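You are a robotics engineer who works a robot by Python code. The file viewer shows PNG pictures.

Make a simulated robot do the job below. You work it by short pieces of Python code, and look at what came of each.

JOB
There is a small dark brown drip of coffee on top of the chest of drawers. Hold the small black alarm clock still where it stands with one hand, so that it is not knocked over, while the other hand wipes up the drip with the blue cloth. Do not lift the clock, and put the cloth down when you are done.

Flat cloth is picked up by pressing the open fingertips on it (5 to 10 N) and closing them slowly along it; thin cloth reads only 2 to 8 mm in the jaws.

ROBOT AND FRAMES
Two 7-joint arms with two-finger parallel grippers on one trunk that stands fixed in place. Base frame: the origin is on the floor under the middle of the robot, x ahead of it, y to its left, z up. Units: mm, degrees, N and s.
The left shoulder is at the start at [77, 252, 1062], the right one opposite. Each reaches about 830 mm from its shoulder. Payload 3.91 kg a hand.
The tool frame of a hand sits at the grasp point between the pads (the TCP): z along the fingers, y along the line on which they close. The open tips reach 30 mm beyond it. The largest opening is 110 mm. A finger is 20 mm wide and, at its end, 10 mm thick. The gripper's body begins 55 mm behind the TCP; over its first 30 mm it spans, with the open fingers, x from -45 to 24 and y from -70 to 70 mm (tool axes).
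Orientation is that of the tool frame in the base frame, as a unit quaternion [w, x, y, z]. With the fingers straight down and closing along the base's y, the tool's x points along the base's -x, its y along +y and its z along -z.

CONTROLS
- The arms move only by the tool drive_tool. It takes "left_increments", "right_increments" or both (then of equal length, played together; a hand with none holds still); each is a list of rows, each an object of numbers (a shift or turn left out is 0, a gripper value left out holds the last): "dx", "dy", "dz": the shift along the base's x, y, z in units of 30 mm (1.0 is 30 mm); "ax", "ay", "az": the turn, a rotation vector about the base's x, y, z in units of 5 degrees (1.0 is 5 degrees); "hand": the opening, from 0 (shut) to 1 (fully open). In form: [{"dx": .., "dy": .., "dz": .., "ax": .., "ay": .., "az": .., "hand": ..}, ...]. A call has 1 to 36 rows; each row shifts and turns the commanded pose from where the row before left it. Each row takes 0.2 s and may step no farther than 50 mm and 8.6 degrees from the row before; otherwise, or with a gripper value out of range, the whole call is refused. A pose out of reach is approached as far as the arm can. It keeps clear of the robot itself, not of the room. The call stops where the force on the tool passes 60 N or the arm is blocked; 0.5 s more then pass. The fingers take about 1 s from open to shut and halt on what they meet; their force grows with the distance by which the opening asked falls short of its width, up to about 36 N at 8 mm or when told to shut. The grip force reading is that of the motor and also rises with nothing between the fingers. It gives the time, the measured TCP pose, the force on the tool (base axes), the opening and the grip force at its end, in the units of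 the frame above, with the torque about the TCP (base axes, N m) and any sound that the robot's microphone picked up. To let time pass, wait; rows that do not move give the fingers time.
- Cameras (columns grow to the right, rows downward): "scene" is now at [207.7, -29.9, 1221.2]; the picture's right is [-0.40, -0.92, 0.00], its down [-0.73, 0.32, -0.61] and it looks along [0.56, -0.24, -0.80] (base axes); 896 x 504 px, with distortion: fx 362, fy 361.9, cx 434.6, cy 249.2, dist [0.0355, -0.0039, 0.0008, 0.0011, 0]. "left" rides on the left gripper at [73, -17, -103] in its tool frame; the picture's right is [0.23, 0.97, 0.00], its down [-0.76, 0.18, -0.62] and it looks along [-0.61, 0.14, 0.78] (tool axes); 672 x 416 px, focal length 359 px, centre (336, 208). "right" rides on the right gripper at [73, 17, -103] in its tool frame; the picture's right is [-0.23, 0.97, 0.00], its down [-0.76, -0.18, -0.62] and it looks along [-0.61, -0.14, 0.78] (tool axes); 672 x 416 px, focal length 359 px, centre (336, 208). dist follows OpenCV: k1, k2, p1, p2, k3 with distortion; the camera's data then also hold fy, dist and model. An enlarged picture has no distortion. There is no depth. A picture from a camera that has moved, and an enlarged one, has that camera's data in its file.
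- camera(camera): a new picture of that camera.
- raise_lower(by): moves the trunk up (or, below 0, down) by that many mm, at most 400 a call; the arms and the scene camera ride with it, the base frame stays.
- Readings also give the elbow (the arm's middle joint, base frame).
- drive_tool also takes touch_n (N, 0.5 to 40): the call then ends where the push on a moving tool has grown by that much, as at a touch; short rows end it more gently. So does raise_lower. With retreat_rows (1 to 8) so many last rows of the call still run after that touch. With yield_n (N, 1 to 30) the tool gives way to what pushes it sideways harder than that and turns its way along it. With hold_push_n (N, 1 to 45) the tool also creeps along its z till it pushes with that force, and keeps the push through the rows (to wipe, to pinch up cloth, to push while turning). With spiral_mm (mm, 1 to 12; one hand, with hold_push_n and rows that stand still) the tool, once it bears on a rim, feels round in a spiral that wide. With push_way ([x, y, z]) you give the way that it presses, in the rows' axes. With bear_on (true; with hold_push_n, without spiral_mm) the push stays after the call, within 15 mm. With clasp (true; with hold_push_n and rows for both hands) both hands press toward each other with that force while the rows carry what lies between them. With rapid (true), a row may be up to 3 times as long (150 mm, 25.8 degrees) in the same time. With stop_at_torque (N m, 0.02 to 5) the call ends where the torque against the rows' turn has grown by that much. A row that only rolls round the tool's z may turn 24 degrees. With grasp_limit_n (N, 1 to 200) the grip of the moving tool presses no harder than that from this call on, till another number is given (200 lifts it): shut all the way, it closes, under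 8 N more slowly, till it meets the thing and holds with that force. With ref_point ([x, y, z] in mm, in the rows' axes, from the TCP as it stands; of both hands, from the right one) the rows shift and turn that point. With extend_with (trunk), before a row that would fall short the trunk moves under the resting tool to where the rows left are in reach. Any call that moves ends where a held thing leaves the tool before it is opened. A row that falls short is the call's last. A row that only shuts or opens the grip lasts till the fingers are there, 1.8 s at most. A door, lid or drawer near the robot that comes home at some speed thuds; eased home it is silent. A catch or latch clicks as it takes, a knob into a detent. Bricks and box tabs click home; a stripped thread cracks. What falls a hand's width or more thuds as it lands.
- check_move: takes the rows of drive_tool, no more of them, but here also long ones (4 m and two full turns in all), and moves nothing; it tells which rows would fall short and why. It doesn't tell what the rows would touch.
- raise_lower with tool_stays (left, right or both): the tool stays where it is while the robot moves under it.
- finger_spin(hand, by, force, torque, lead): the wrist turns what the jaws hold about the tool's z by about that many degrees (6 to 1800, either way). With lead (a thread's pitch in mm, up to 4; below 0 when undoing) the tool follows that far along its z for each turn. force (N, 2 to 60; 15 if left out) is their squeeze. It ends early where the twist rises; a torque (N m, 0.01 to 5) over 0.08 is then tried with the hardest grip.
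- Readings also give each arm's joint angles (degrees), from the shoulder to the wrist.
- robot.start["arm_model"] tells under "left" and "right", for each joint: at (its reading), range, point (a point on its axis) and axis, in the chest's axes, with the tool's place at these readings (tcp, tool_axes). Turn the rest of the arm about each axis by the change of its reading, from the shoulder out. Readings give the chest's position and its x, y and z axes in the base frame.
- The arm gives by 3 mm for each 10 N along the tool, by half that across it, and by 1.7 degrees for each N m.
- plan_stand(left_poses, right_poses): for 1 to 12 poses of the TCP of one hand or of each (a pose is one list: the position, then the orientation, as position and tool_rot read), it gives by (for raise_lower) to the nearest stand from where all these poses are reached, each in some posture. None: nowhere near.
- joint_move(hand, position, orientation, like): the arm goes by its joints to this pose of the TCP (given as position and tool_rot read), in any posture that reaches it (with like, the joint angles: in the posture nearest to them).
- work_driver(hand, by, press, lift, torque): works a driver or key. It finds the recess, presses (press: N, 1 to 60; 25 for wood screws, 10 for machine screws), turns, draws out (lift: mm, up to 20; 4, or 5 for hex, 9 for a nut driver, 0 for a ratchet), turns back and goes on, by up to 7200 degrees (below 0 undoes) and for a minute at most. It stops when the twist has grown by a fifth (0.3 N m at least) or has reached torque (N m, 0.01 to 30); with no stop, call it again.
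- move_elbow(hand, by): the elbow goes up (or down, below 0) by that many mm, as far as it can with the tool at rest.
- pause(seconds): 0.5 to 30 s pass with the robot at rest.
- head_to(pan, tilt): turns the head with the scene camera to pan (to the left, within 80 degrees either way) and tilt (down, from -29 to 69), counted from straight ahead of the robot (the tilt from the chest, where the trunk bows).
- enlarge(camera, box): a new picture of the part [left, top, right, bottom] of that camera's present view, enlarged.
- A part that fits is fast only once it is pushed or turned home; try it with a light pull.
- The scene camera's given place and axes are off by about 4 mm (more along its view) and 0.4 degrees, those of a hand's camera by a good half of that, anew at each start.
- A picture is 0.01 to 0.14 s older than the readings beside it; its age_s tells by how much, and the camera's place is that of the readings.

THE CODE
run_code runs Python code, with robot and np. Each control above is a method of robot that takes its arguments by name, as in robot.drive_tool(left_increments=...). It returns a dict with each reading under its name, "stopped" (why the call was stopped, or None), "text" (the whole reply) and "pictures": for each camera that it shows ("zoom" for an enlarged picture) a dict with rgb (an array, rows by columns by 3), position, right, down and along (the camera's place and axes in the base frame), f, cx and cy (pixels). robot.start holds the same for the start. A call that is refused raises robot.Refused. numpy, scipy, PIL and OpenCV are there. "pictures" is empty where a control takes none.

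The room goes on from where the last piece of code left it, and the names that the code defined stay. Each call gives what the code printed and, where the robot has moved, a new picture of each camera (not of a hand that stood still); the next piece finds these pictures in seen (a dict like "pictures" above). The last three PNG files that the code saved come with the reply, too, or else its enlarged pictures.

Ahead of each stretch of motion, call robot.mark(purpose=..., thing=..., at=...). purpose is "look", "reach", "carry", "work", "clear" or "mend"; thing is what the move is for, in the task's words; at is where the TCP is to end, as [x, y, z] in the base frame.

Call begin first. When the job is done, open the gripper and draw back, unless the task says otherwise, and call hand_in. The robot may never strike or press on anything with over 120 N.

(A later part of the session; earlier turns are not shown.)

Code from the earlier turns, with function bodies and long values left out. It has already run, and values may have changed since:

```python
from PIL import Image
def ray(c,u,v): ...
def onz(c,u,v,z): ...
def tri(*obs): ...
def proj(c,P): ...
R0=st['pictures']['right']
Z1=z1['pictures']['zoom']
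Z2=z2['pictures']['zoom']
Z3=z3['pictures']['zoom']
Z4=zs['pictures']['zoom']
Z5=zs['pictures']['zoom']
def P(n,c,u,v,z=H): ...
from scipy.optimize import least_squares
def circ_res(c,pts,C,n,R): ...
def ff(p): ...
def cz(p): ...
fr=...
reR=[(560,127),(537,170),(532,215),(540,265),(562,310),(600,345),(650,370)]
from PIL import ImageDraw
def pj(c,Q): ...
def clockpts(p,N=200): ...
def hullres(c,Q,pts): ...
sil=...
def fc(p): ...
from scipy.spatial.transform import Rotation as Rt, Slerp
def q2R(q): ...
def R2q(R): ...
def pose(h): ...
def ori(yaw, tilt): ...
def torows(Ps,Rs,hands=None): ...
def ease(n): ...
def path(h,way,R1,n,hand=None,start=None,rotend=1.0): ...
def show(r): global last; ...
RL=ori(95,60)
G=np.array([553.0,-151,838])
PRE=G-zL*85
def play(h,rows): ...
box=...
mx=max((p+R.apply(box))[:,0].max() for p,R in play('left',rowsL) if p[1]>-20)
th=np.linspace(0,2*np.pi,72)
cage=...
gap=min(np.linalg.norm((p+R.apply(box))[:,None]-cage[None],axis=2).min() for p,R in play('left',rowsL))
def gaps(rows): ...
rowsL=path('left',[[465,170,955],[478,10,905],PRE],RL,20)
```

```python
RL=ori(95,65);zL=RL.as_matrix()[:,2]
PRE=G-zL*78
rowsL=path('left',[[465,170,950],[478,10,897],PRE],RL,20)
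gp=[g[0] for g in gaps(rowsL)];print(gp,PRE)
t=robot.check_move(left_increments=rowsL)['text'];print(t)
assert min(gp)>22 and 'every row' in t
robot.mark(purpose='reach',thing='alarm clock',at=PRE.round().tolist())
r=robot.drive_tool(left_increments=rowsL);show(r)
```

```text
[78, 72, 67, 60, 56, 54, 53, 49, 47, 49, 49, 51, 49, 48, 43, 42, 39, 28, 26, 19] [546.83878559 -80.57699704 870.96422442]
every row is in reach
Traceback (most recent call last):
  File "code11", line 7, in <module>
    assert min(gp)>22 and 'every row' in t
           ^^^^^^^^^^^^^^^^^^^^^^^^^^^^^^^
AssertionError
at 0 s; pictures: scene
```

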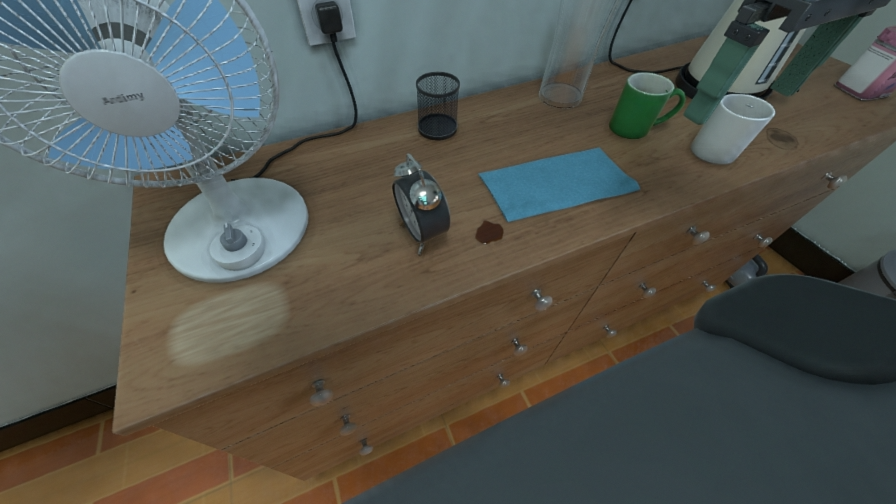

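```python
robot.mark(purpose='reach',thing='alarm clock',at=PRE.round().tolist())
r=robot.drive_tool(left_increments=rowsL);show(r)
```

```text
stopped None
time_s 4.4
left_position [545.4, -81.0, 869.0]
left_tool_rot [0.364, 0.622, -0.57, 0.394]
left_wrist_force [0.0, -0.5, -0.1]
left_moment [0.03, 0.01, -0.01]
left_finger_gap 109.9
left_grasp_force 0.1
left_joint angles [102.9, 23.6, -82.3, 89.9, -71.1, 31.5, -41.0]
left_elbow [376.4, 360.7, 961.4]
right_position [396.4, -457.3, 1043.4]
right_tool_rot [0.0, 0.0, 1.0, 0.0]
right_wrist_force [0.6, -0.4, -0.1]
right_moment [-0.02, 0.01, -0.01]
right_finger_gap 109.7
right_grasp_force 0.0
right_joint angles [28.8, 109.0, 20.2, 110.1, 113.7, -98.1, 25.9]
right_elbow [111.5, -562.5, 1179.0]
chest position [60.0, 0.2, 1073.3]
at 4 s; pictures: scene, left
```

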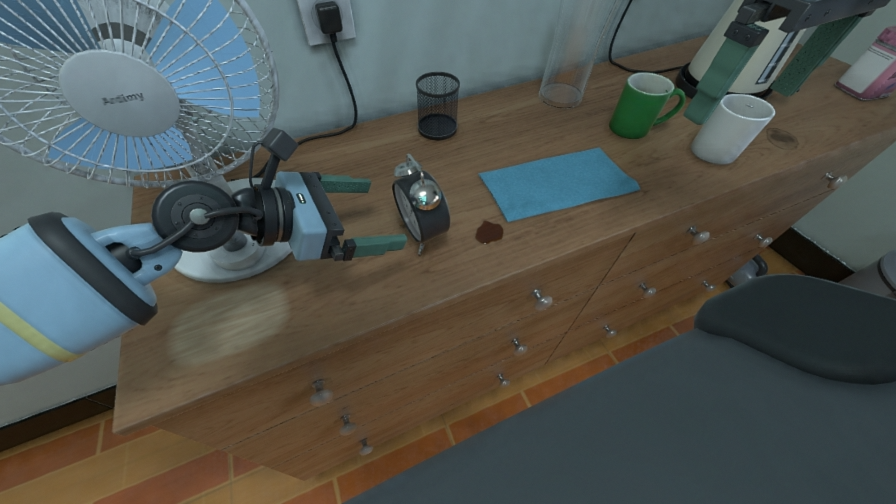

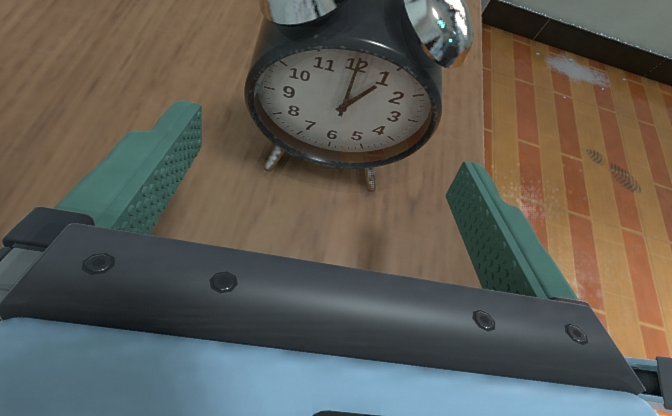

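```python
L1=seen['left'];S1=seen['scene']
zs=robot.enlarge(camera='left',box=[220,0,500,200]);Z8=zs['pictures']['zoom']
Image.fromarray((255*(Z8['rgb']/255.)**0.6).astype(np.uint8)).resize((1344,832),Image.LANCZOS).save('z1.png')
Image.fromarray(L1['rgb']).resize((1344,832),Image.LANCZOS).save('z2.png')
zs=robot.enlarge(camera='scene',box=[300,140,480,270]);Z9=zs['pictures']['zoom']
Image.fromarray(Z9['rgb']).resize((1792,1012),Image.LANCZOS).save('z3.png')
p,R=pose('left')
for sy in(1,-1):
    for sx in (10,-10):
        q=p+R.apply([sx,55*sy,30]);print(sx,sy,q.round(),2*proj(L1,q).round(1),2*proj(Z9,q).round(1))
```

```text
10 1 [ 493. -117.  866.] [938. 311.] [1036.2  722.4]
-10 1 [ 492. -109.  847.] [899.  384.4] [997. 810.]
10 -1 [ 603. -108.  865.] [412.8 198.8] [777.4 320.8]
-10 -1 [602. -99. 847.] [412.2 289. ] [748.4 407.6]
at 4 s; pictures: z1.png, z2.png, z3.png
```

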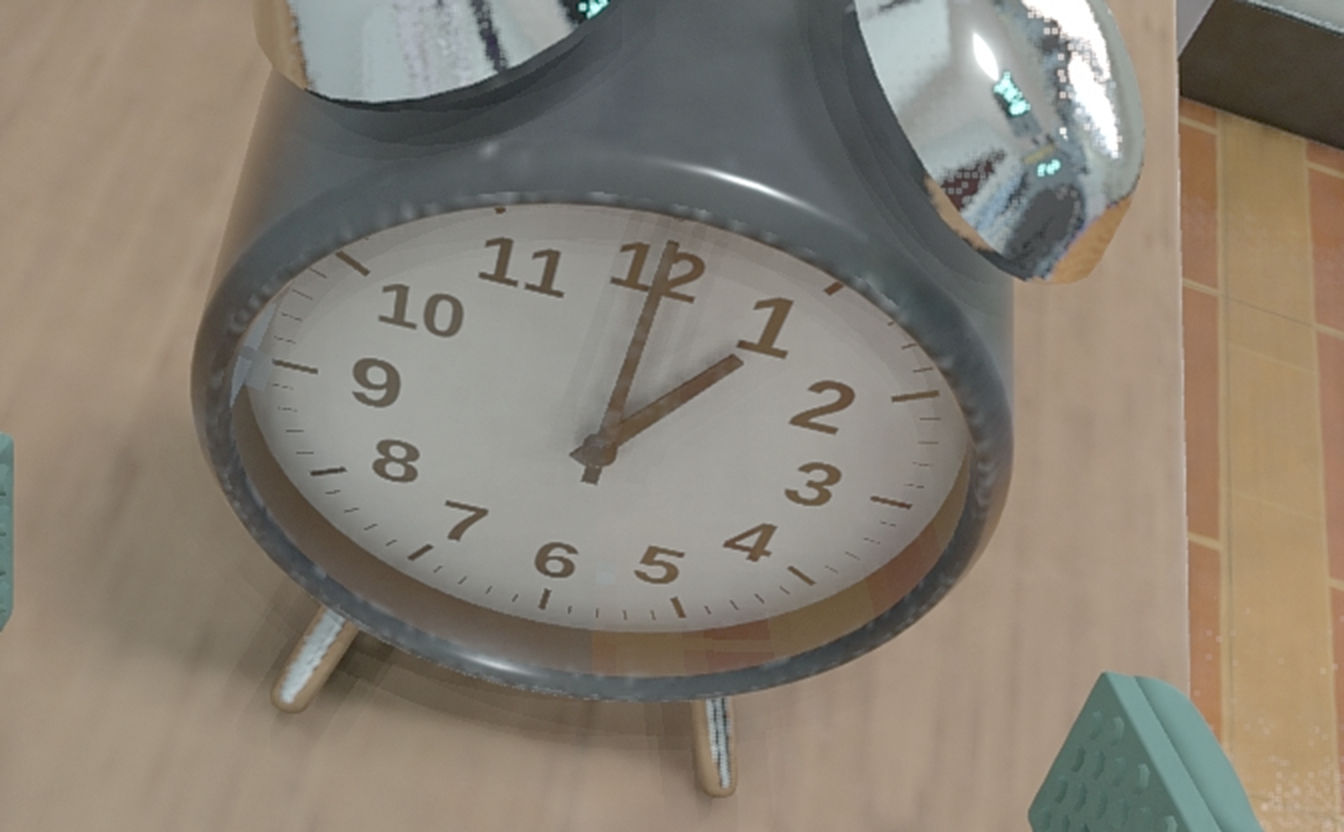

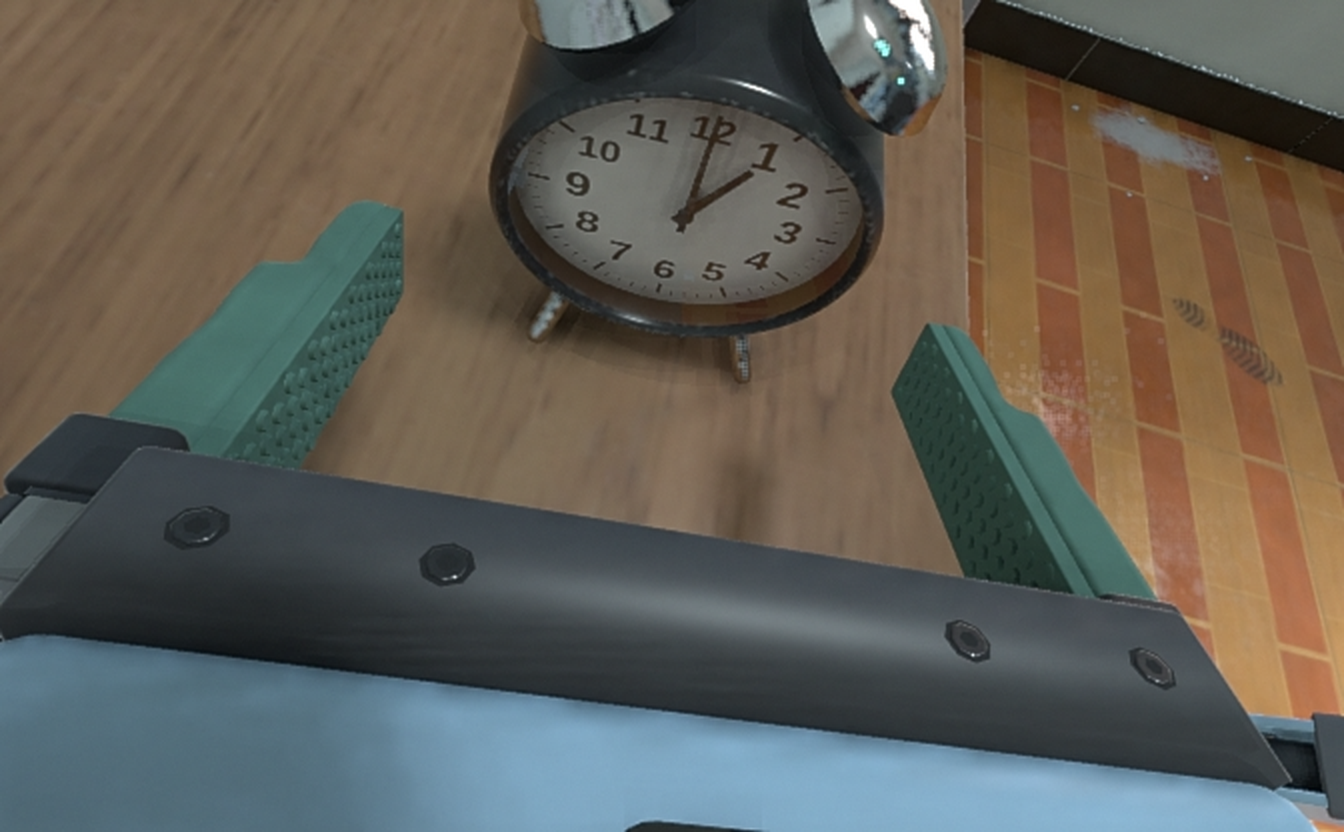

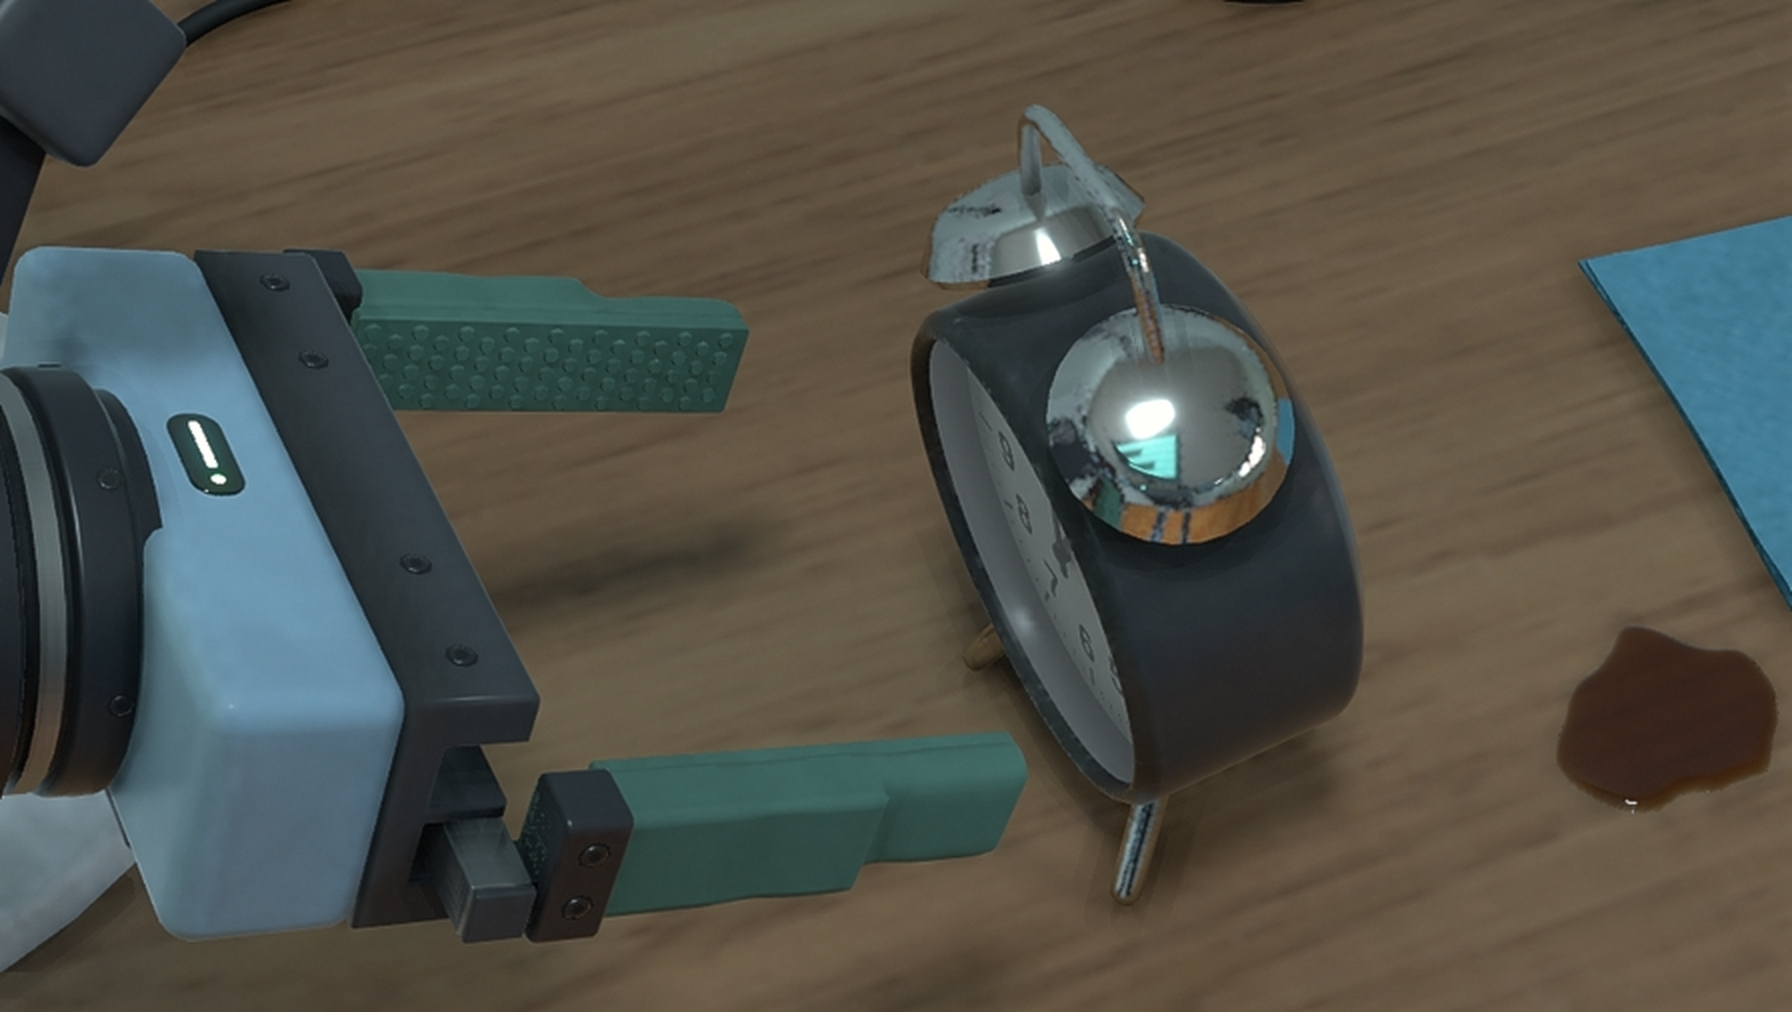

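```python
def adj(c,e):
    Rr=Rt.from_rotvec(np.radians(e[3:6]));d=dict(c);d['position']=c['position']+e[:3]
    for k in('right','down','along'): d[k]=Rr.apply(c[k])
    return d
pL,RLm=pose('left')
inL=np.array([(232,410),(245,335),(300,272),(400,222),(500,205),(600,204),(700,222),(800,260),(900,325),(955,400),(972,460),(955,530),(900,600),(800,655),(700,675),(600,676),(500,660),(400,625),(320,570),(255,490)])/2
silL=np.array([(270,75),(235,195),(200,330),(192,390),(205,460),(250,535),(320,600),(400,647),(500,684),(600,699),(760,692),(850,660),(950,592),(1000,520),(1014,440),(1013,330)])/2
def fj(p):
    eS,eL,eR=p[9:15],p[15:21],p[21:27];tip=p[27];Ht=p[28]
    z4,z9,z8,l1,z5=adj(Z4,eS),adj(Z9,eS),adj(Z8,eL),adj(L1,eL),adj(Z5,eR)
    Q,I,n,a=clockpts(p[:9],120)
    r=[x/1.5 for x in hullres(z4,Q,sil)+hullres(z4,I,fr)]+[x/2 for x in hullres(z5,Q,reR+[(600,100),(650,86)])]+[x/1.5 for x in hullres(z8,Q,silL)+hullres(z8,I,inL)]
    T=lambda sx,sy:pL+RLm.apply([sx,55*sy,tip])
    for (sx,sy),uv in {(10,1):(929,324),(-10,1):(892,392),(10,-1):(403,210),(-10,-1):(403,296)}.items(): r+=list((pj(l1,T(sx,sy))[0]-np.array(uv)/2)/1.0)
    for (sx,sy),uv in {(10,1):(1008,733),(10,-1):(748,329),(-10,-1):(723,411)}.items(): r+=list((pj(z9,T(sx,sy))[0]-np.array(uv)/2)/1.5)
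    f1,f2=p[29:32],p[32:35]
    r+=list((pj(z9,f1)[0]-np.array([1126,890])/2)/1.5)+list((pj(z8,f1)[0]-np.array([718,780])/2)/1.5)
    r+=list((pj(z9,f2)[0]-np.array([978,656])/2)/1.5)+list((pj(z8,f2)[0]-np.array([291,695])/2)/1.5)
    r+=[f1[2]-Ht-2.5,f2[2]-Ht-2.5,((f1+f2)/2-p[:3])@a,(f1-f2)@n]
    r+=list(eS/[3,3,3,.3,.3,.3])+list(eL/[2,2,2,.25,.25,.25])+list(eR/[2,2,2,.25,.25,.25])+[(tip-30)/1.5,(Ht-772)/3,p[8]/0.03,(p[7]-3)/0.5]
    return r
x0=np.r_[554,-157,838,0.08,48,24,44,3,0,np.zeros(18),30,772,519,-140,774,589,-133,774]
xs=np.r_[1,1,1,.02,1,1,1,1,.02,np.tile([1,1,1,.1,.1,.1],3),1,1,np.ones(6)]
s=least_squares(fj,x0,x_scale=xs);print(s.x[:9].round(2),np.degrees(s.x[[3,8]]),s.cost);print(s.x[9:].round(2));print(np.round(s.fun,1))
CK=s.x[:9];eS=s.x[9:15];eR=s.x[21:27]
```

```text
[ 5.4897e+02 -1.6123e+02  8.4438e+02  8.0000e-02  4.8150e+01  2.2240e+01
  4.3120e+01  1.2800e+00 -6.0000e-02] [ 4.55826048 -3.43044611] 86.56677550997225
[ 7.6000e-01 -3.1900e+00  1.7900e+00 -2.0000e-01  1.7000e-01 -7.0000e-02
 -1.3600e+00 -1.6100e+00  9.3000e-01 -2.0000e-02  5.0000e-02  5.0000e-02
 -2.6200e+00 -5.3000e-01 -4.4000e-01 -2.0000e-02  2.5000e-01  1.9000e-01
  2.9440e+01  7.7939e+02  5.1349e+02 -1.4328e+02  7.8234e+02  5.8117e+02
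 -1.3783e+02  7.8225e+02]
[ 0.9  1.9  2.6  2.8  3.8  0.9 -0.5  0.6  0.7 -0.1 -1.8 -1.5  0.8  1.3
  1.5 -0.3 -0.5 -1.1  0.5  1.7 -2.2 -2.3 -2.6 -1.9 -1.9 -2.6  1.5  0.1
 -0.1 -0.7 -1.1 -1.9 -1.2 -0.6 -0.2 -0.   0.9  1.1 -1.  -1.1 -0.3 -0.7
 -0.3  0.2 -0.5 -0.7 -0.4 -0.   0.5  1.1  2.   1.6  1.8  0.2 -0.8 -0.4
 -0.2 -0.3 -0.1  1.9  1.6  0.7 -0.5 -0.5 -0.7 -0.7  0.7  1.1  1.6 -0.4
 -1.  -1.  -1.4 -1.4 -1.  -0.2 -0.9 -1.1  0.7 -2.1 -0.2  0.4 -0.2 -1.3
 -0.2  0.5 -0.8  0.5  0.4  0.4 -0.8  2.  -0.2  0.6 -0.3 -0.4 -0.   0.7
 -0.3 -0.3  0.5  0.4  0.  -0.1  0.3 -1.1  0.6 -0.7  0.6 -0.2 -0.7 -0.8
  0.5 -0.1  0.2  0.2 -1.3 -0.3 -0.2 -0.1  1.   0.8 -0.4  2.5 -2.  -3.4]
at 4 s; pictures: none, as the robot has not moved
```

```python
G=np.array([549.0,-155,843]);RL=ori(94.6,65)
rows=path('left',[[545.8,-112,859],G],RL,8)
robot.mark(purpose='reach',thing='alarm clock',at=G.tolist())
r=robot.drive_tool(left_increments=rows);show(r)
zs=robot.enlarge(camera='scene',box=[340,140,520,270]);Z10=zs['pictures']['zoom']
```

```text
stopped None
time_s 6.5
left_position [550.6, -155.0, 845.5]
left_tool_rot [0.363, 0.621, -0.571, 0.395]
left_wrist_force [-0.1, 0.4, 0.4]
left_moment [-0.02, 0.03, -0.01]
left_finger_gap 109.9
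left_grasp_force 0.0
left_joint angles [101.7, 11.3, -84.1, 78.8, -73.9, 28.9, -40.6]
left_elbow [386.3, 289.4, 951.4]
right_position [396.1, -457.0, 1043.6]
right_tool_rot [0.0, 0.0, 1.0, 0.0]
right_wrist_force [-0.4, 0.1, -0.1]
right_moment [-0.01, -0.02, 0.0]
right_finger_gap 109.7
right_grasp_force 0.1
right_joint angles [28.8, 109.0, 20.2, 110.1, 113.7, -98.1, 25.8]
right_elbow [111.5, -562.5, 1179.0]
chest position [59.8, 0.5, 1073.3]
at 6 s; pictures: scene, left, 022_zoom.png
```

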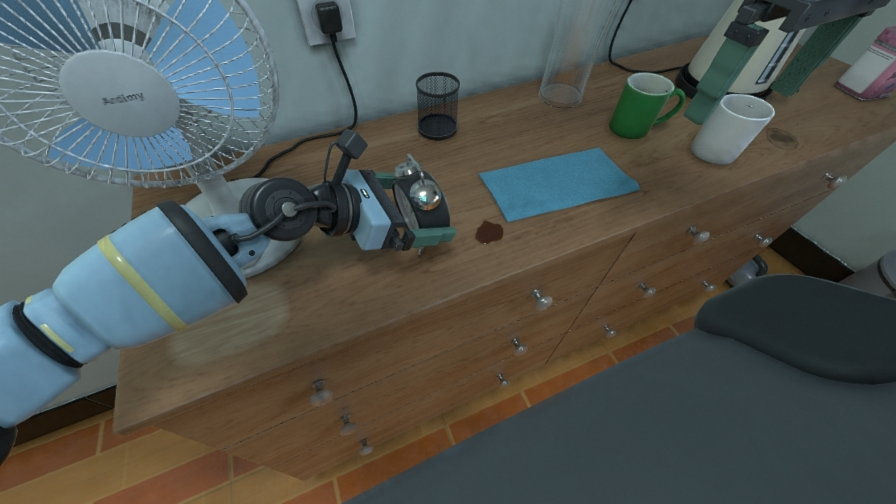

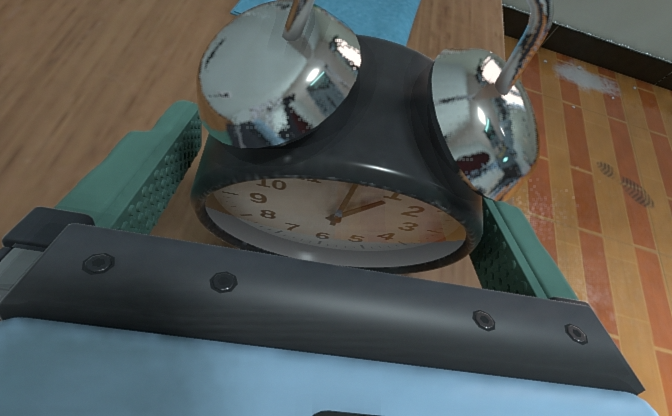

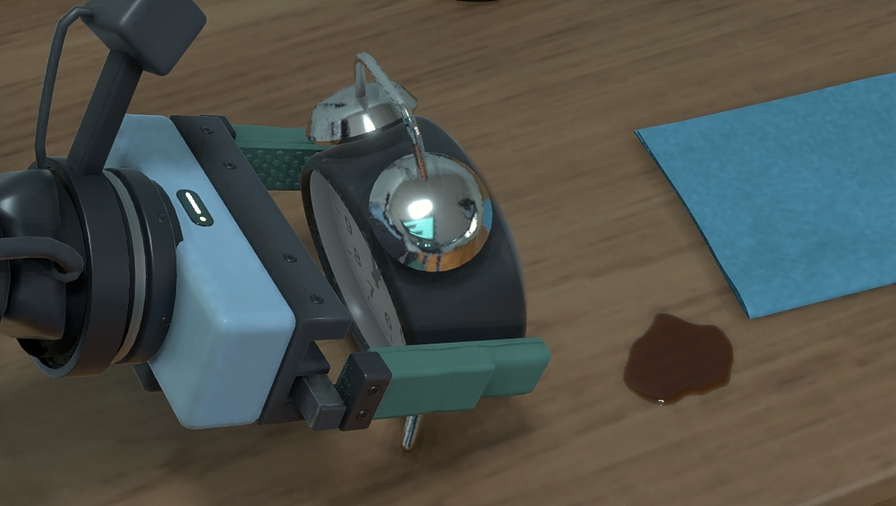

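```python
L2=seen['left'];eL=s.x[15:21]
Q,I,n,a=clockpts(CK)
im=Image.fromarray((255*(L2['rgb']/255.)**0.6).astype(np.uint8)).resize((1344,832),Image.LANCZOS);d=ImageDraw.Draw(im)
l2=adj(L2,eL)
for q in pj(l2,Q[:200])*2: d.ellipse([q[0]-1,q[1]-1,q[0]+1,q[1]+1],fill='red')
for q in pj(l2,I)*2: d.ellipse([q[0]-1,q[1]-1,q[0]+1,q[1]+1],fill='yellow')
im.save('z1.png')
p,R=pose('left');print(R.inv().apply(CK[:3]-p))
```

```text
[1.56436796 2.15064586 5.97567005]
at 6 s; pictures: z1.png
```

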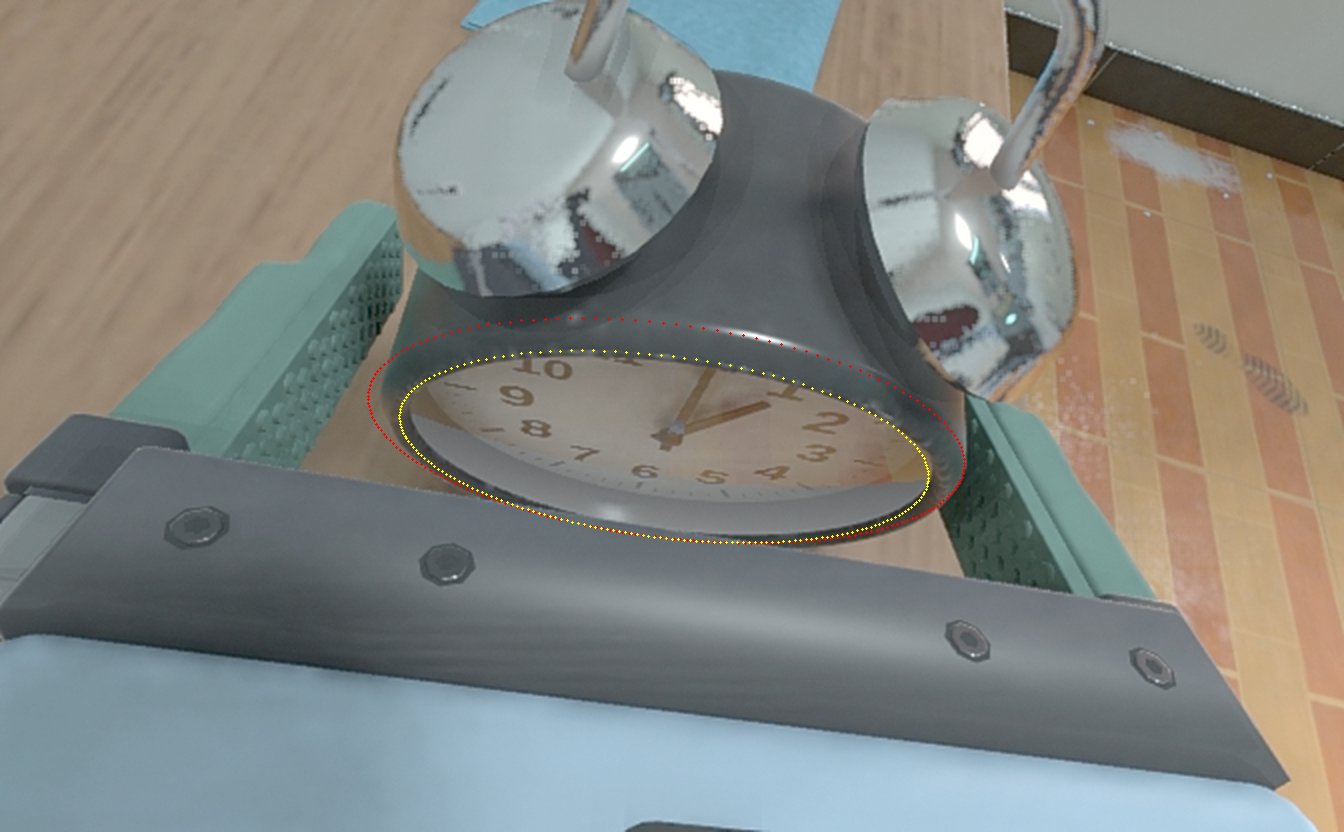

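```python
robot.mark(purpose='work',thing='alarm clock (hold it still)',at=[547.6,-155.2,844.5])
r=robot.drive_tool(left_increments=[dict(dx=-3/30,dy=-0.2/30,dz=-1/30,hand=0.97),dict(hand=0.92),dict(hand=0.0),dict(),dict()],grasp_limit_n=14);show(r);print(r['text'])
zs=robot.enlarge(camera='scene',box=[340,140,520,270]);Z11=zs['pictures']['zoom']
```

```text
stopped None
time_s 7.9
left_position [547.2, -154.9, 844.5]
left_tool_rot [0.363, 0.621, -0.571, 0.395]
left_wrist_force [0.1, -0.6, -0.9]
left_mean force [0.1, 0.22, -0.09]
left_moment [0.02, -0.03, -0.01]
left_finger_gap 98.6
left_grasp_force 12.2
left_joint angles [101.7, 11.5, -84.5, 79.4, -74.4, 28.3, -40.0]
left_elbow [389.3, 286.8, 948.3]
right_position [396.1, -457.1, 1043.5]
right_tool_rot [0.0, 0.0, 1.0, 0.0]
right_wrist_force [-0.3, 0.9, -0.1]
right_mean force [-0.09, 0.08, 0.14]
right_moment [0.02, 0.0, 0.01]
right_finger_gap 109.7
right_grasp_force 0.0
right_joint angles [28.8, 109.0, 20.2, 110.1, 113.7, -98.1, 25.8]
right_elbow [111.5, -562.5, 1179.0]
chest position [59.8, 0.4, 1073.3]
time_s: 7.9
left_position: [547.2, -154.9, 844.5]
left_tool_rot: [0.363, 0.621, -0.571, 0.395]
left_wrist_force: [0.1, -0.6, -0.9]
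left_mean force: [0.1, 0.22, -0.09]
left_moment: [0.02, -0.03, -0.01]
left_finger_gap: 98.6
left_grasp_force: 12.2
left_joint angles: [101.7, 11.5, -84.5, 79.4, -74.4, 28.3, -40.0]
left_elbow: [389.3, 286.8, 948.3]
right_position: [396.1, -457.1, 1043.5]
right_tool_rot: [0.0, 0.0, 1.0, 0.0]
right_wrist_force: [-0.3, 0.9, -0.1]
right_mean force: [-0.09, 0.08, 0.14]
right_moment: [0.02, 0.0, 0.01]
right_finger_gap: 109.7
right_grasp_force: 0.0
right_joint angles: [28.8, 109.0, 20.2, 110.1, 113.7, -98.1, 25.8]
right_elbow: [111.5, -562.5, 1179.0]
left joints allow a turn about the tool's z of: [130.0, -310.0]
trunk travel left (down, up): [-325.0, 189.0]
chest position: [59.8, 0.4, 1073.3]
chest axes: [[0.8458, 0.0, -0.5335], [0.0, 1.0, 0.0], [0.5335, 0.0, 0.8458]]
head pan, tilt: [-23.4, 52.8]
at 8 s; pictures: scene, left, 025_zoom.png
```

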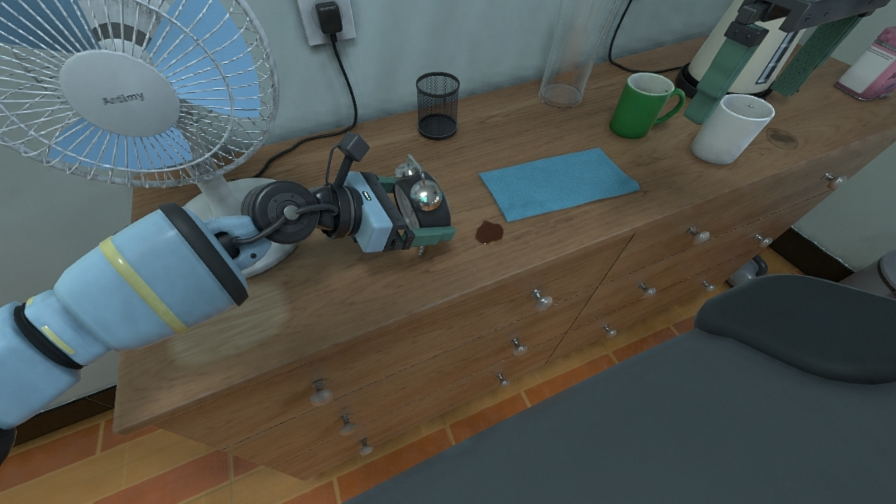

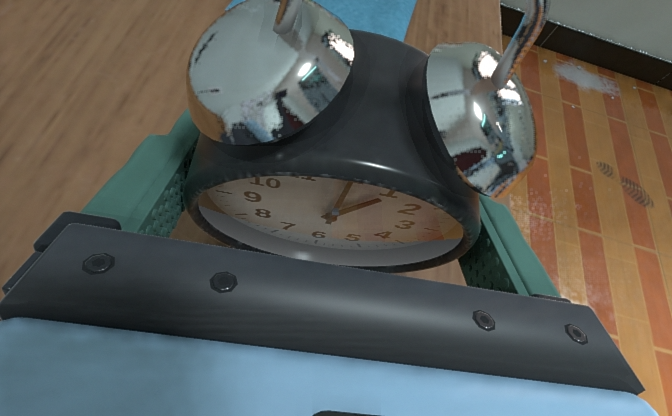

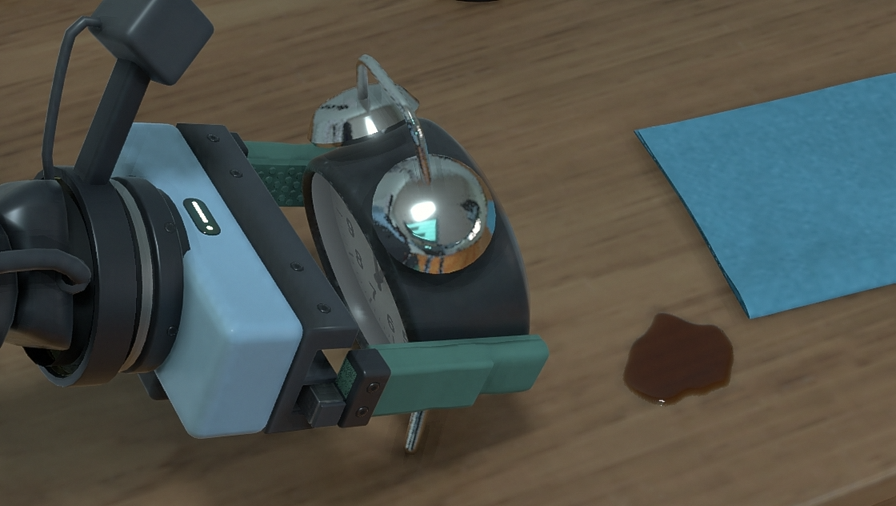

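```python
z1c,z2c,z3c,r0c=adj(Z1,eS),adj(Z2,eS),adj(Z3,eR),adj(R0,eR)
print(tri((z2c,158,193),(z3c,252,378)),tri((z2c,591,101),(r0c,297,219)),tri((z2c,735,252),(r0c,276,136)),tri((z1c,584,313),(z3c,354,186)))
H=777
for p in [(158,193),(591,101),(735,252),(264,367)]: P('cloth',z2c,*p,H+2)
for p in [(584,313),(547,370),(560,395),(585,405),(650,380),(655,350),(635,325)]: P('drip',z1c,*p,H)
```

```text
(array([ 642.5, -310.4,  780.6]), [0.3, 0.3]) (array([ 615.6, -560.8,  778.5]), [1.5, 1.5]) (array([ 491.7, -547.2,  780.8]), [1.7, 1.7]) (array([ 536.3, -267.2,  780.2]), [0.4, 0.4])
cloth [ 644. -311.  779.]
cloth [ 617. -561.  779.]
cloth [ 495. -550.  779.]
cloth [ 521. -301.  779.]
drip [ 539. -269.  777.]
drip [ 518. -240.  777.]
drip [ 504. -239.  777.]
drip [ 495. -246.  777.]
drip [ 496. -276.  777.]
drip [ 510. -286.  777.]
drip [ 525. -285.  777.]
at 8 s; pictures: none, as the robot has not moved
```

```python
RR=ori(84.5,0);CP=np.array([575.5,-360,820.])
rows=path('right',[[520,-388,935],[570,-363,855],CP],RR,17,hand=72/110,rotend=0.92)
t=robot.check_move(right_increments=rows)['text'];print(t);assert 'every row' in t
robot.mark(purpose='reach',thing='blue cloth',at=CP.tolist())
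r=robot.drive_tool(right_increments=rows);show(r)
zs=robot.enlarge(camera='scene',box=[400,90,660,270]);Z12=zs['pictures']['zoom']
```

```text
every row is in reach
stopped None
time_s 11.7
left_position [547.2, -154.9, 844.5]
left_tool_rot [0.363, 0.621, -0.571, 0.395]
left_wrist_force [-0.1, 0.0, 0.0]
left_moment [0.0, 0.0, -0.01]
left_finger_gap 98.6
left_grasp_force 11.9
left_joint angles [101.7, 11.5, -84.5, 79.4, -74.4, 28.3, -39.9]
left_elbow [389.3, 286.8, 948.3]
right_position [576.0, -360.4, 820.8]
right_tool_rot [0.0, -0.672, 0.74, 0.001]
right_wrist_force [-1.1, -0.6, -0.9]
right_moment [0.04, -0.01, 0.0]
right_finger_gap 72.1
right_grasp_force 0.1
right_joint angles [-33.7, 136.7, 41.2, 84.7, 113.0, -61.8, -56.7]
right_elbow [323.8, -465.4, 1147.7]
chest position [59.8, 0.3, 1073.3]
at 12 s; pictures: scene, right, 029_zoom.png
```

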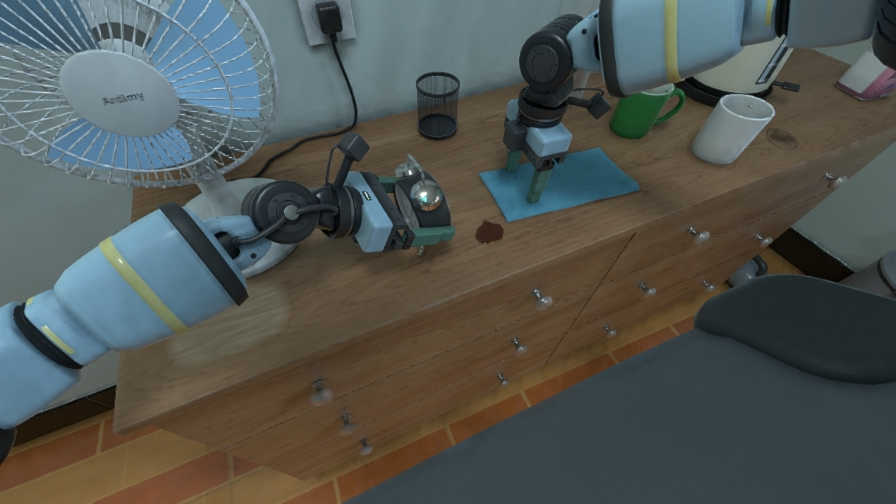

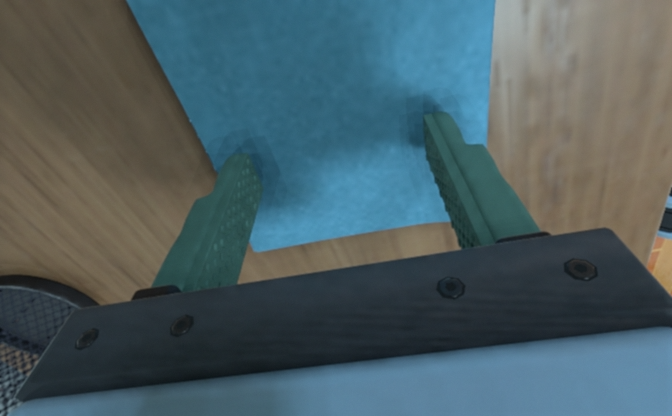

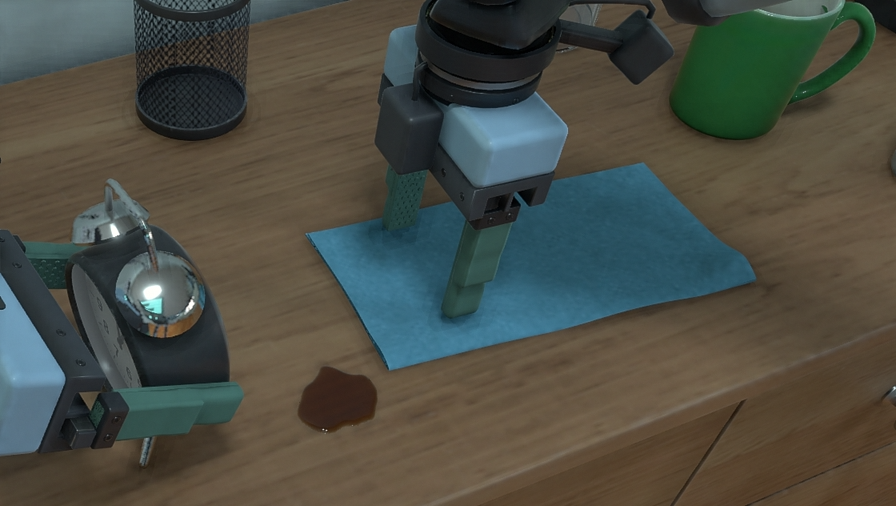

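```python
robot.mark(purpose='reach',thing='blue cloth',at=[576,-360,808])
r=robot.drive_tool(right_increments=[dict(dz=-4/30)]*2+[dict(dz=-2/30)]*7,touch_n=4);show(r)
assert r['stopped']
print(r['text'][:300])
rows=[dict(),dict()]+[dict(hand=float(h)) for h in np.linspace(72/110,0,14)[1:]]+[dict(hand=0.0)]*2
r=robot.drive_tool(right_increments=rows,hold_push_n=7);show(r)
zs=robot.enlarge(camera='scene',box=[400,90,660,270]);Z12=zs['pictures']['zoom']
```

```text
stopped stopped in row 5 (right hand): the force on the tool changed by as much as was asked; the commanded pose now lies on the row's line, as far along as the tool got
time_s 13.2
left_position [547.1, -154.8, 844.5]
left_tool_rot [0.363, 0.621, -0.571, 0.395]
left_wrist_force [-0.5, -0.1, -0.6]
left_moment [0.02, 0.0, 0.0]
left_finger_gap 98.6
left_grasp_force 12.6
left_joint angles [101.7, 11.5, -84.5, 79.4, -74.4, 28.4, -40.0]
left_elbow [389.3, 286.8, 948.3]
right_position [576.1, -359.2, 812.3]
right_tool_rot [0.0, -0.672, 0.741, 0.001]
right_wrist_force [-0.2, -0.5, 1.7]
right_moment [-0.01, -0.04, -0.03]
right_finger_gap 72.1
right_grasp_force 0.1
right_joint angles [-34.7, 136.9, 41.1, 84.4, 112.7, -60.8, -56.4]
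right_elbow [322.4, -465.7, 1142.9]
chest position [59.6, 0.4, 1073.3]
time_s: 13.2
left_position: [547.1, -154.8, 844.5]
left_tool_rot: [0.363, 0.621, -0.571, 0.395]
left_wrist_force: [-0.5, -0.1, -0.6]
left_moment: [0.02, 0.0, 0.0]
left_finger_gap: 98.6
left_grasp_force: 12.6
left_joint angles: [101.7, 11.5, -84.5, 79.4, -74.4, 28.4, -40.0]
left_elbow: [389.3, 286.8,
stopped None
time_s 24.0
left_position [546.9, -154.7, 844.6]
left_tool_rot [0.363, 0.621, -0.571, 0.395]
left_wrist_force [0.0, 0.4, -0.2]
left_mean force [0.02, 0.07, -0.08]
left_moment [0.02, -0.01, 0.02]
left_finger_gap 98.6
left_grasp_force 12.6
left_joint angles [101.7, 11.5, -84.5, 79.4, -74.4, 28.4, -39.9]
left_elbow [389.3, 286.8, 948.3]
right_position [576.1, -359.4, 811.9]
right_tool_rot [0.002, -0.673, 0.74, -0.002]
right_wrist_force [-0.6, 0.6, 6.1]
right_mean force [-0.46, 0.2, 6.74]
right_moment [0.01, -0.04, 0.0]
right_finger_gap 8.3
right_grasp_force 8.9
right_joint angles [-34.8, 136.8, 41.1, 84.5, 112.4, -60.6, -56.4]
right_elbow [322.4, -465.7, 1142.9]
chest position [59.4, 0.7, 1073.4]
at 24 s; pictures: scene, right, 033_zoom.png
```

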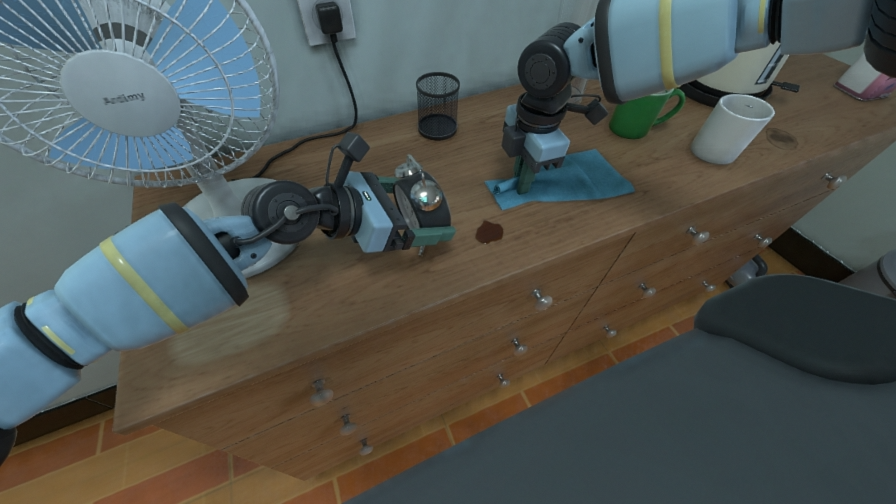

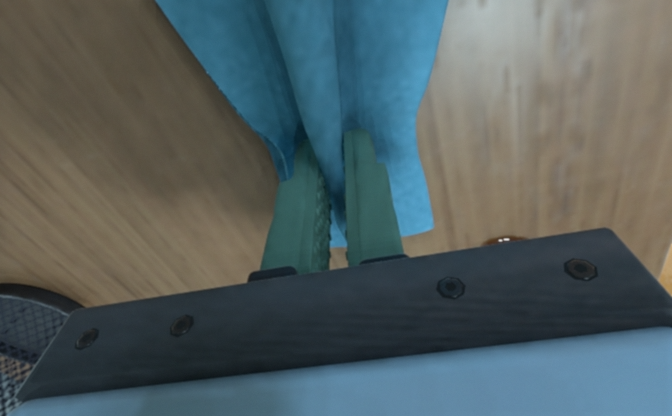

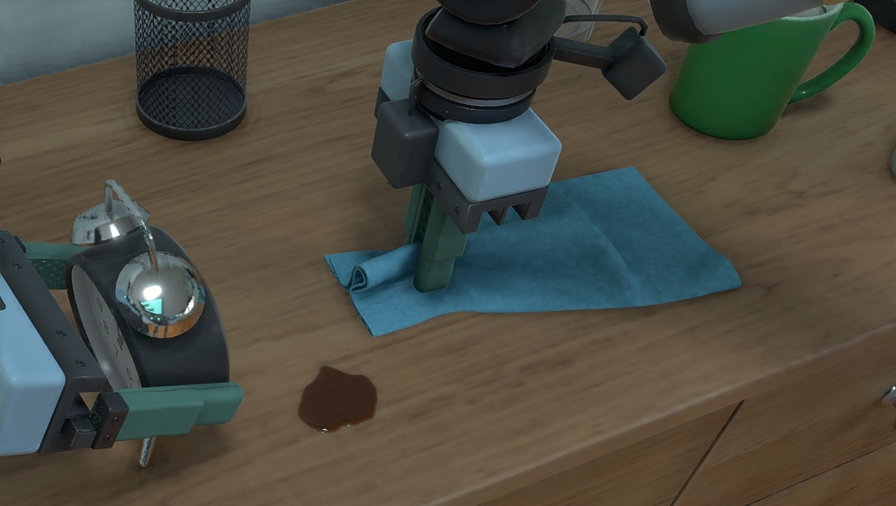

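```python
RW=ori(88,-6);W0=np.array([545,-288,817.])
rows=path('right',[[571,-348,828],[553,-305,831],W0],RW,9)
for q in rows: q['hand']=0.0
robot.mark(purpose='carry',thing='blue cloth',at=W0.tolist())
r=robot.drive_tool(right_increments=rows,grasp_limit_n=30);show(r)
zs=robot.enlarge(camera='scene',box=[400,110,660,290]);Z12=zs['pictures']['zoom']
```

```text
stopped None
time_s 26.3
left_position [547.3, -154.9, 844.5]
left_tool_rot [0.363, 0.621, -0.571, 0.395]
left_wrist_force [0.3, 0.4, -0.5]
left_moment [0.02, 0.0, -0.03]
left_finger_gap 98.6
left_grasp_force 12.2
left_joint angles [101.7, 11.5, -84.5, 79.4, -74.4, 28.3, -39.9]
left_elbow [389.3, 286.8, 948.3]
right_position [544.5, -288.9, 814.8]
right_tool_rot [0.037, -0.692, 0.72, 0.038]
right_wrist_force [0.1, 0.5, 0.0]
right_moment [0.01, 0.03, 0.01]
right_finger_gap 6.1
right_grasp_force 30.3
right_joint angles [-33.2, 137.0, 43.1, 95.7, 112.6, -56.3, -49.9]
right_elbow [321.6, -463.9, 1146.7]
chest position [59.8, 0.4, 1073.3]
at 26 s; pictures: scene, right, 036_zoom.png
```

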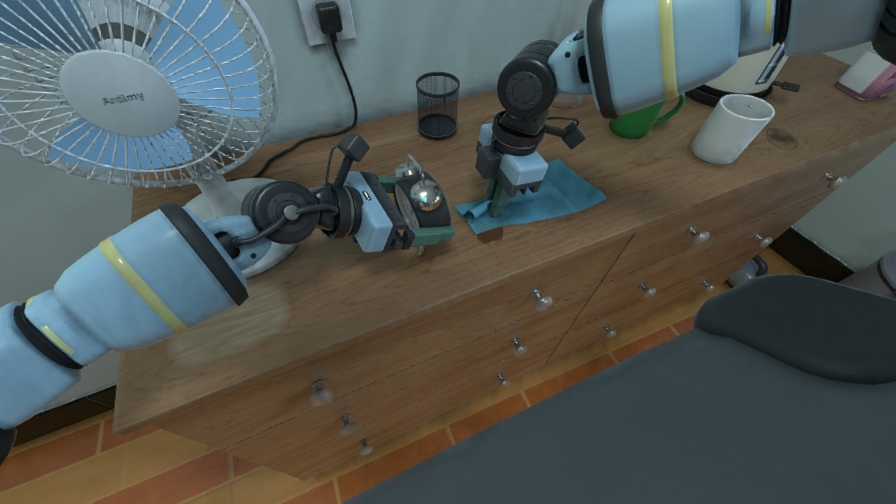

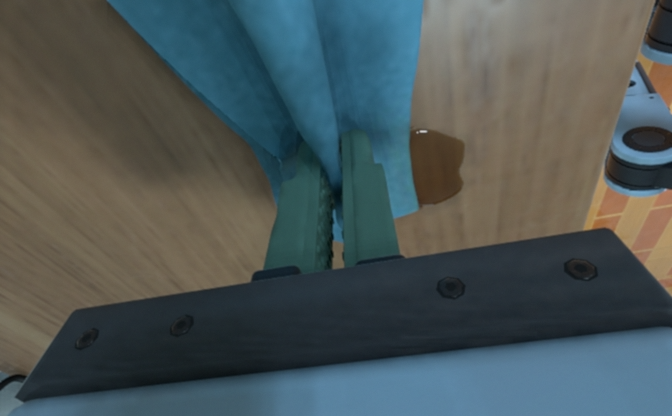

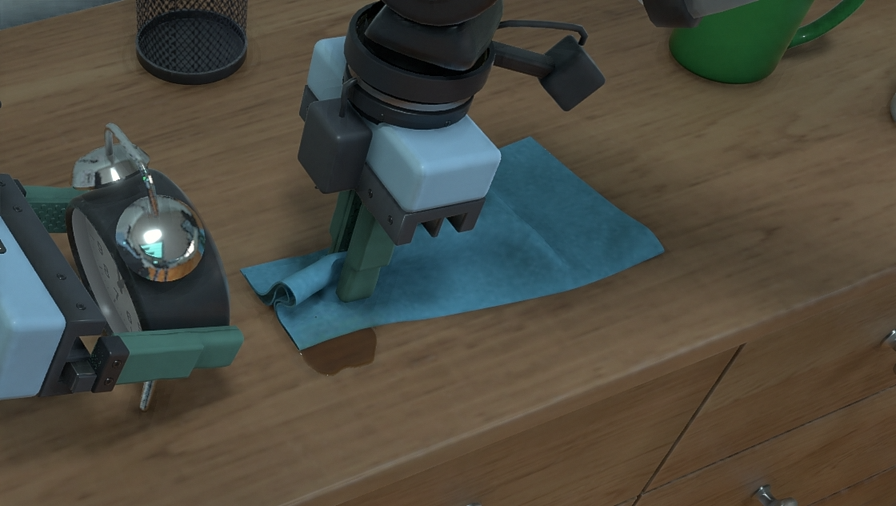

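```python
def flat_rows(pts,step=11):
    W=np.array(pts,float);L=np.r_[0,np.cumsum(np.linalg.norm(np.diff(W,axis=0),axis=1))]
    from scipy.interpolate import PchipInterpolator
    n=int(np.ceil(L[-1]/step));Ps=PchipInterpolator(L,W)(np.linspace(0,L[-1],n+1))
    return [dict(dx=float(d[0]/30),dy=float(d[1]/30)) for d in np.diff(Ps,axis=0)]
p,_=pose('right')
pts=[p[:2],(520,-283),(494,-282),(486,-274),(494,-266),(536,-265),(544,-257),(536,-249),(495,-247),(486,-252)]
rows=[dict()]*2+flat_rows(pts);print(len(rows))
robot.mark(purpose='work',thing='drip of coffee (wipe with the blue cloth)',at=[486,-252,812])
r=robot.drive_tool(right_increments=rows,hold_push_n=6,push_way=[0,0,-1]);show(r)
zs=robot.enlarge(camera='scene',box=[400,130,660,310]);Z12=zs['pictures']['zoom']
```

```text
20
stopped None
time_s 30.7
left_position [547.1, -154.8, 844.5]
left_tool_rot [0.363, 0.621, -0.571, 0.395]
left_wrist_force [-0.8, -0.3, -0.3]
left_moment [0.06, 0.03, -0.02]
left_finger_gap 98.6
left_grasp_force 12.0
left_joint angles [101.7, 11.5, -84.5, 79.4, -74.4, 28.3, -39.9]
left_elbow [389.3, 286.8, 948.3]
right_position [486.7, -252.4, 812.3]
right_tool_rot [0.04, -0.692, 0.72, 0.035]
right_wrist_force [1.8, 0.8, 6.9]
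right_moment [-0.01, -0.09, 0.04]
right_finger_gap 6.1
right_grasp_force 30.3
right_joint angles [-28.7, 136.7, 39.9, 110.7, 105.7, -51.3, -35.6]
right_elbow [311.9, -467.2, 1167.6]
chest position [59.6, 0.6, 1073.4]
at 31 s; pictures: scene, right, 039_zoom.png
```

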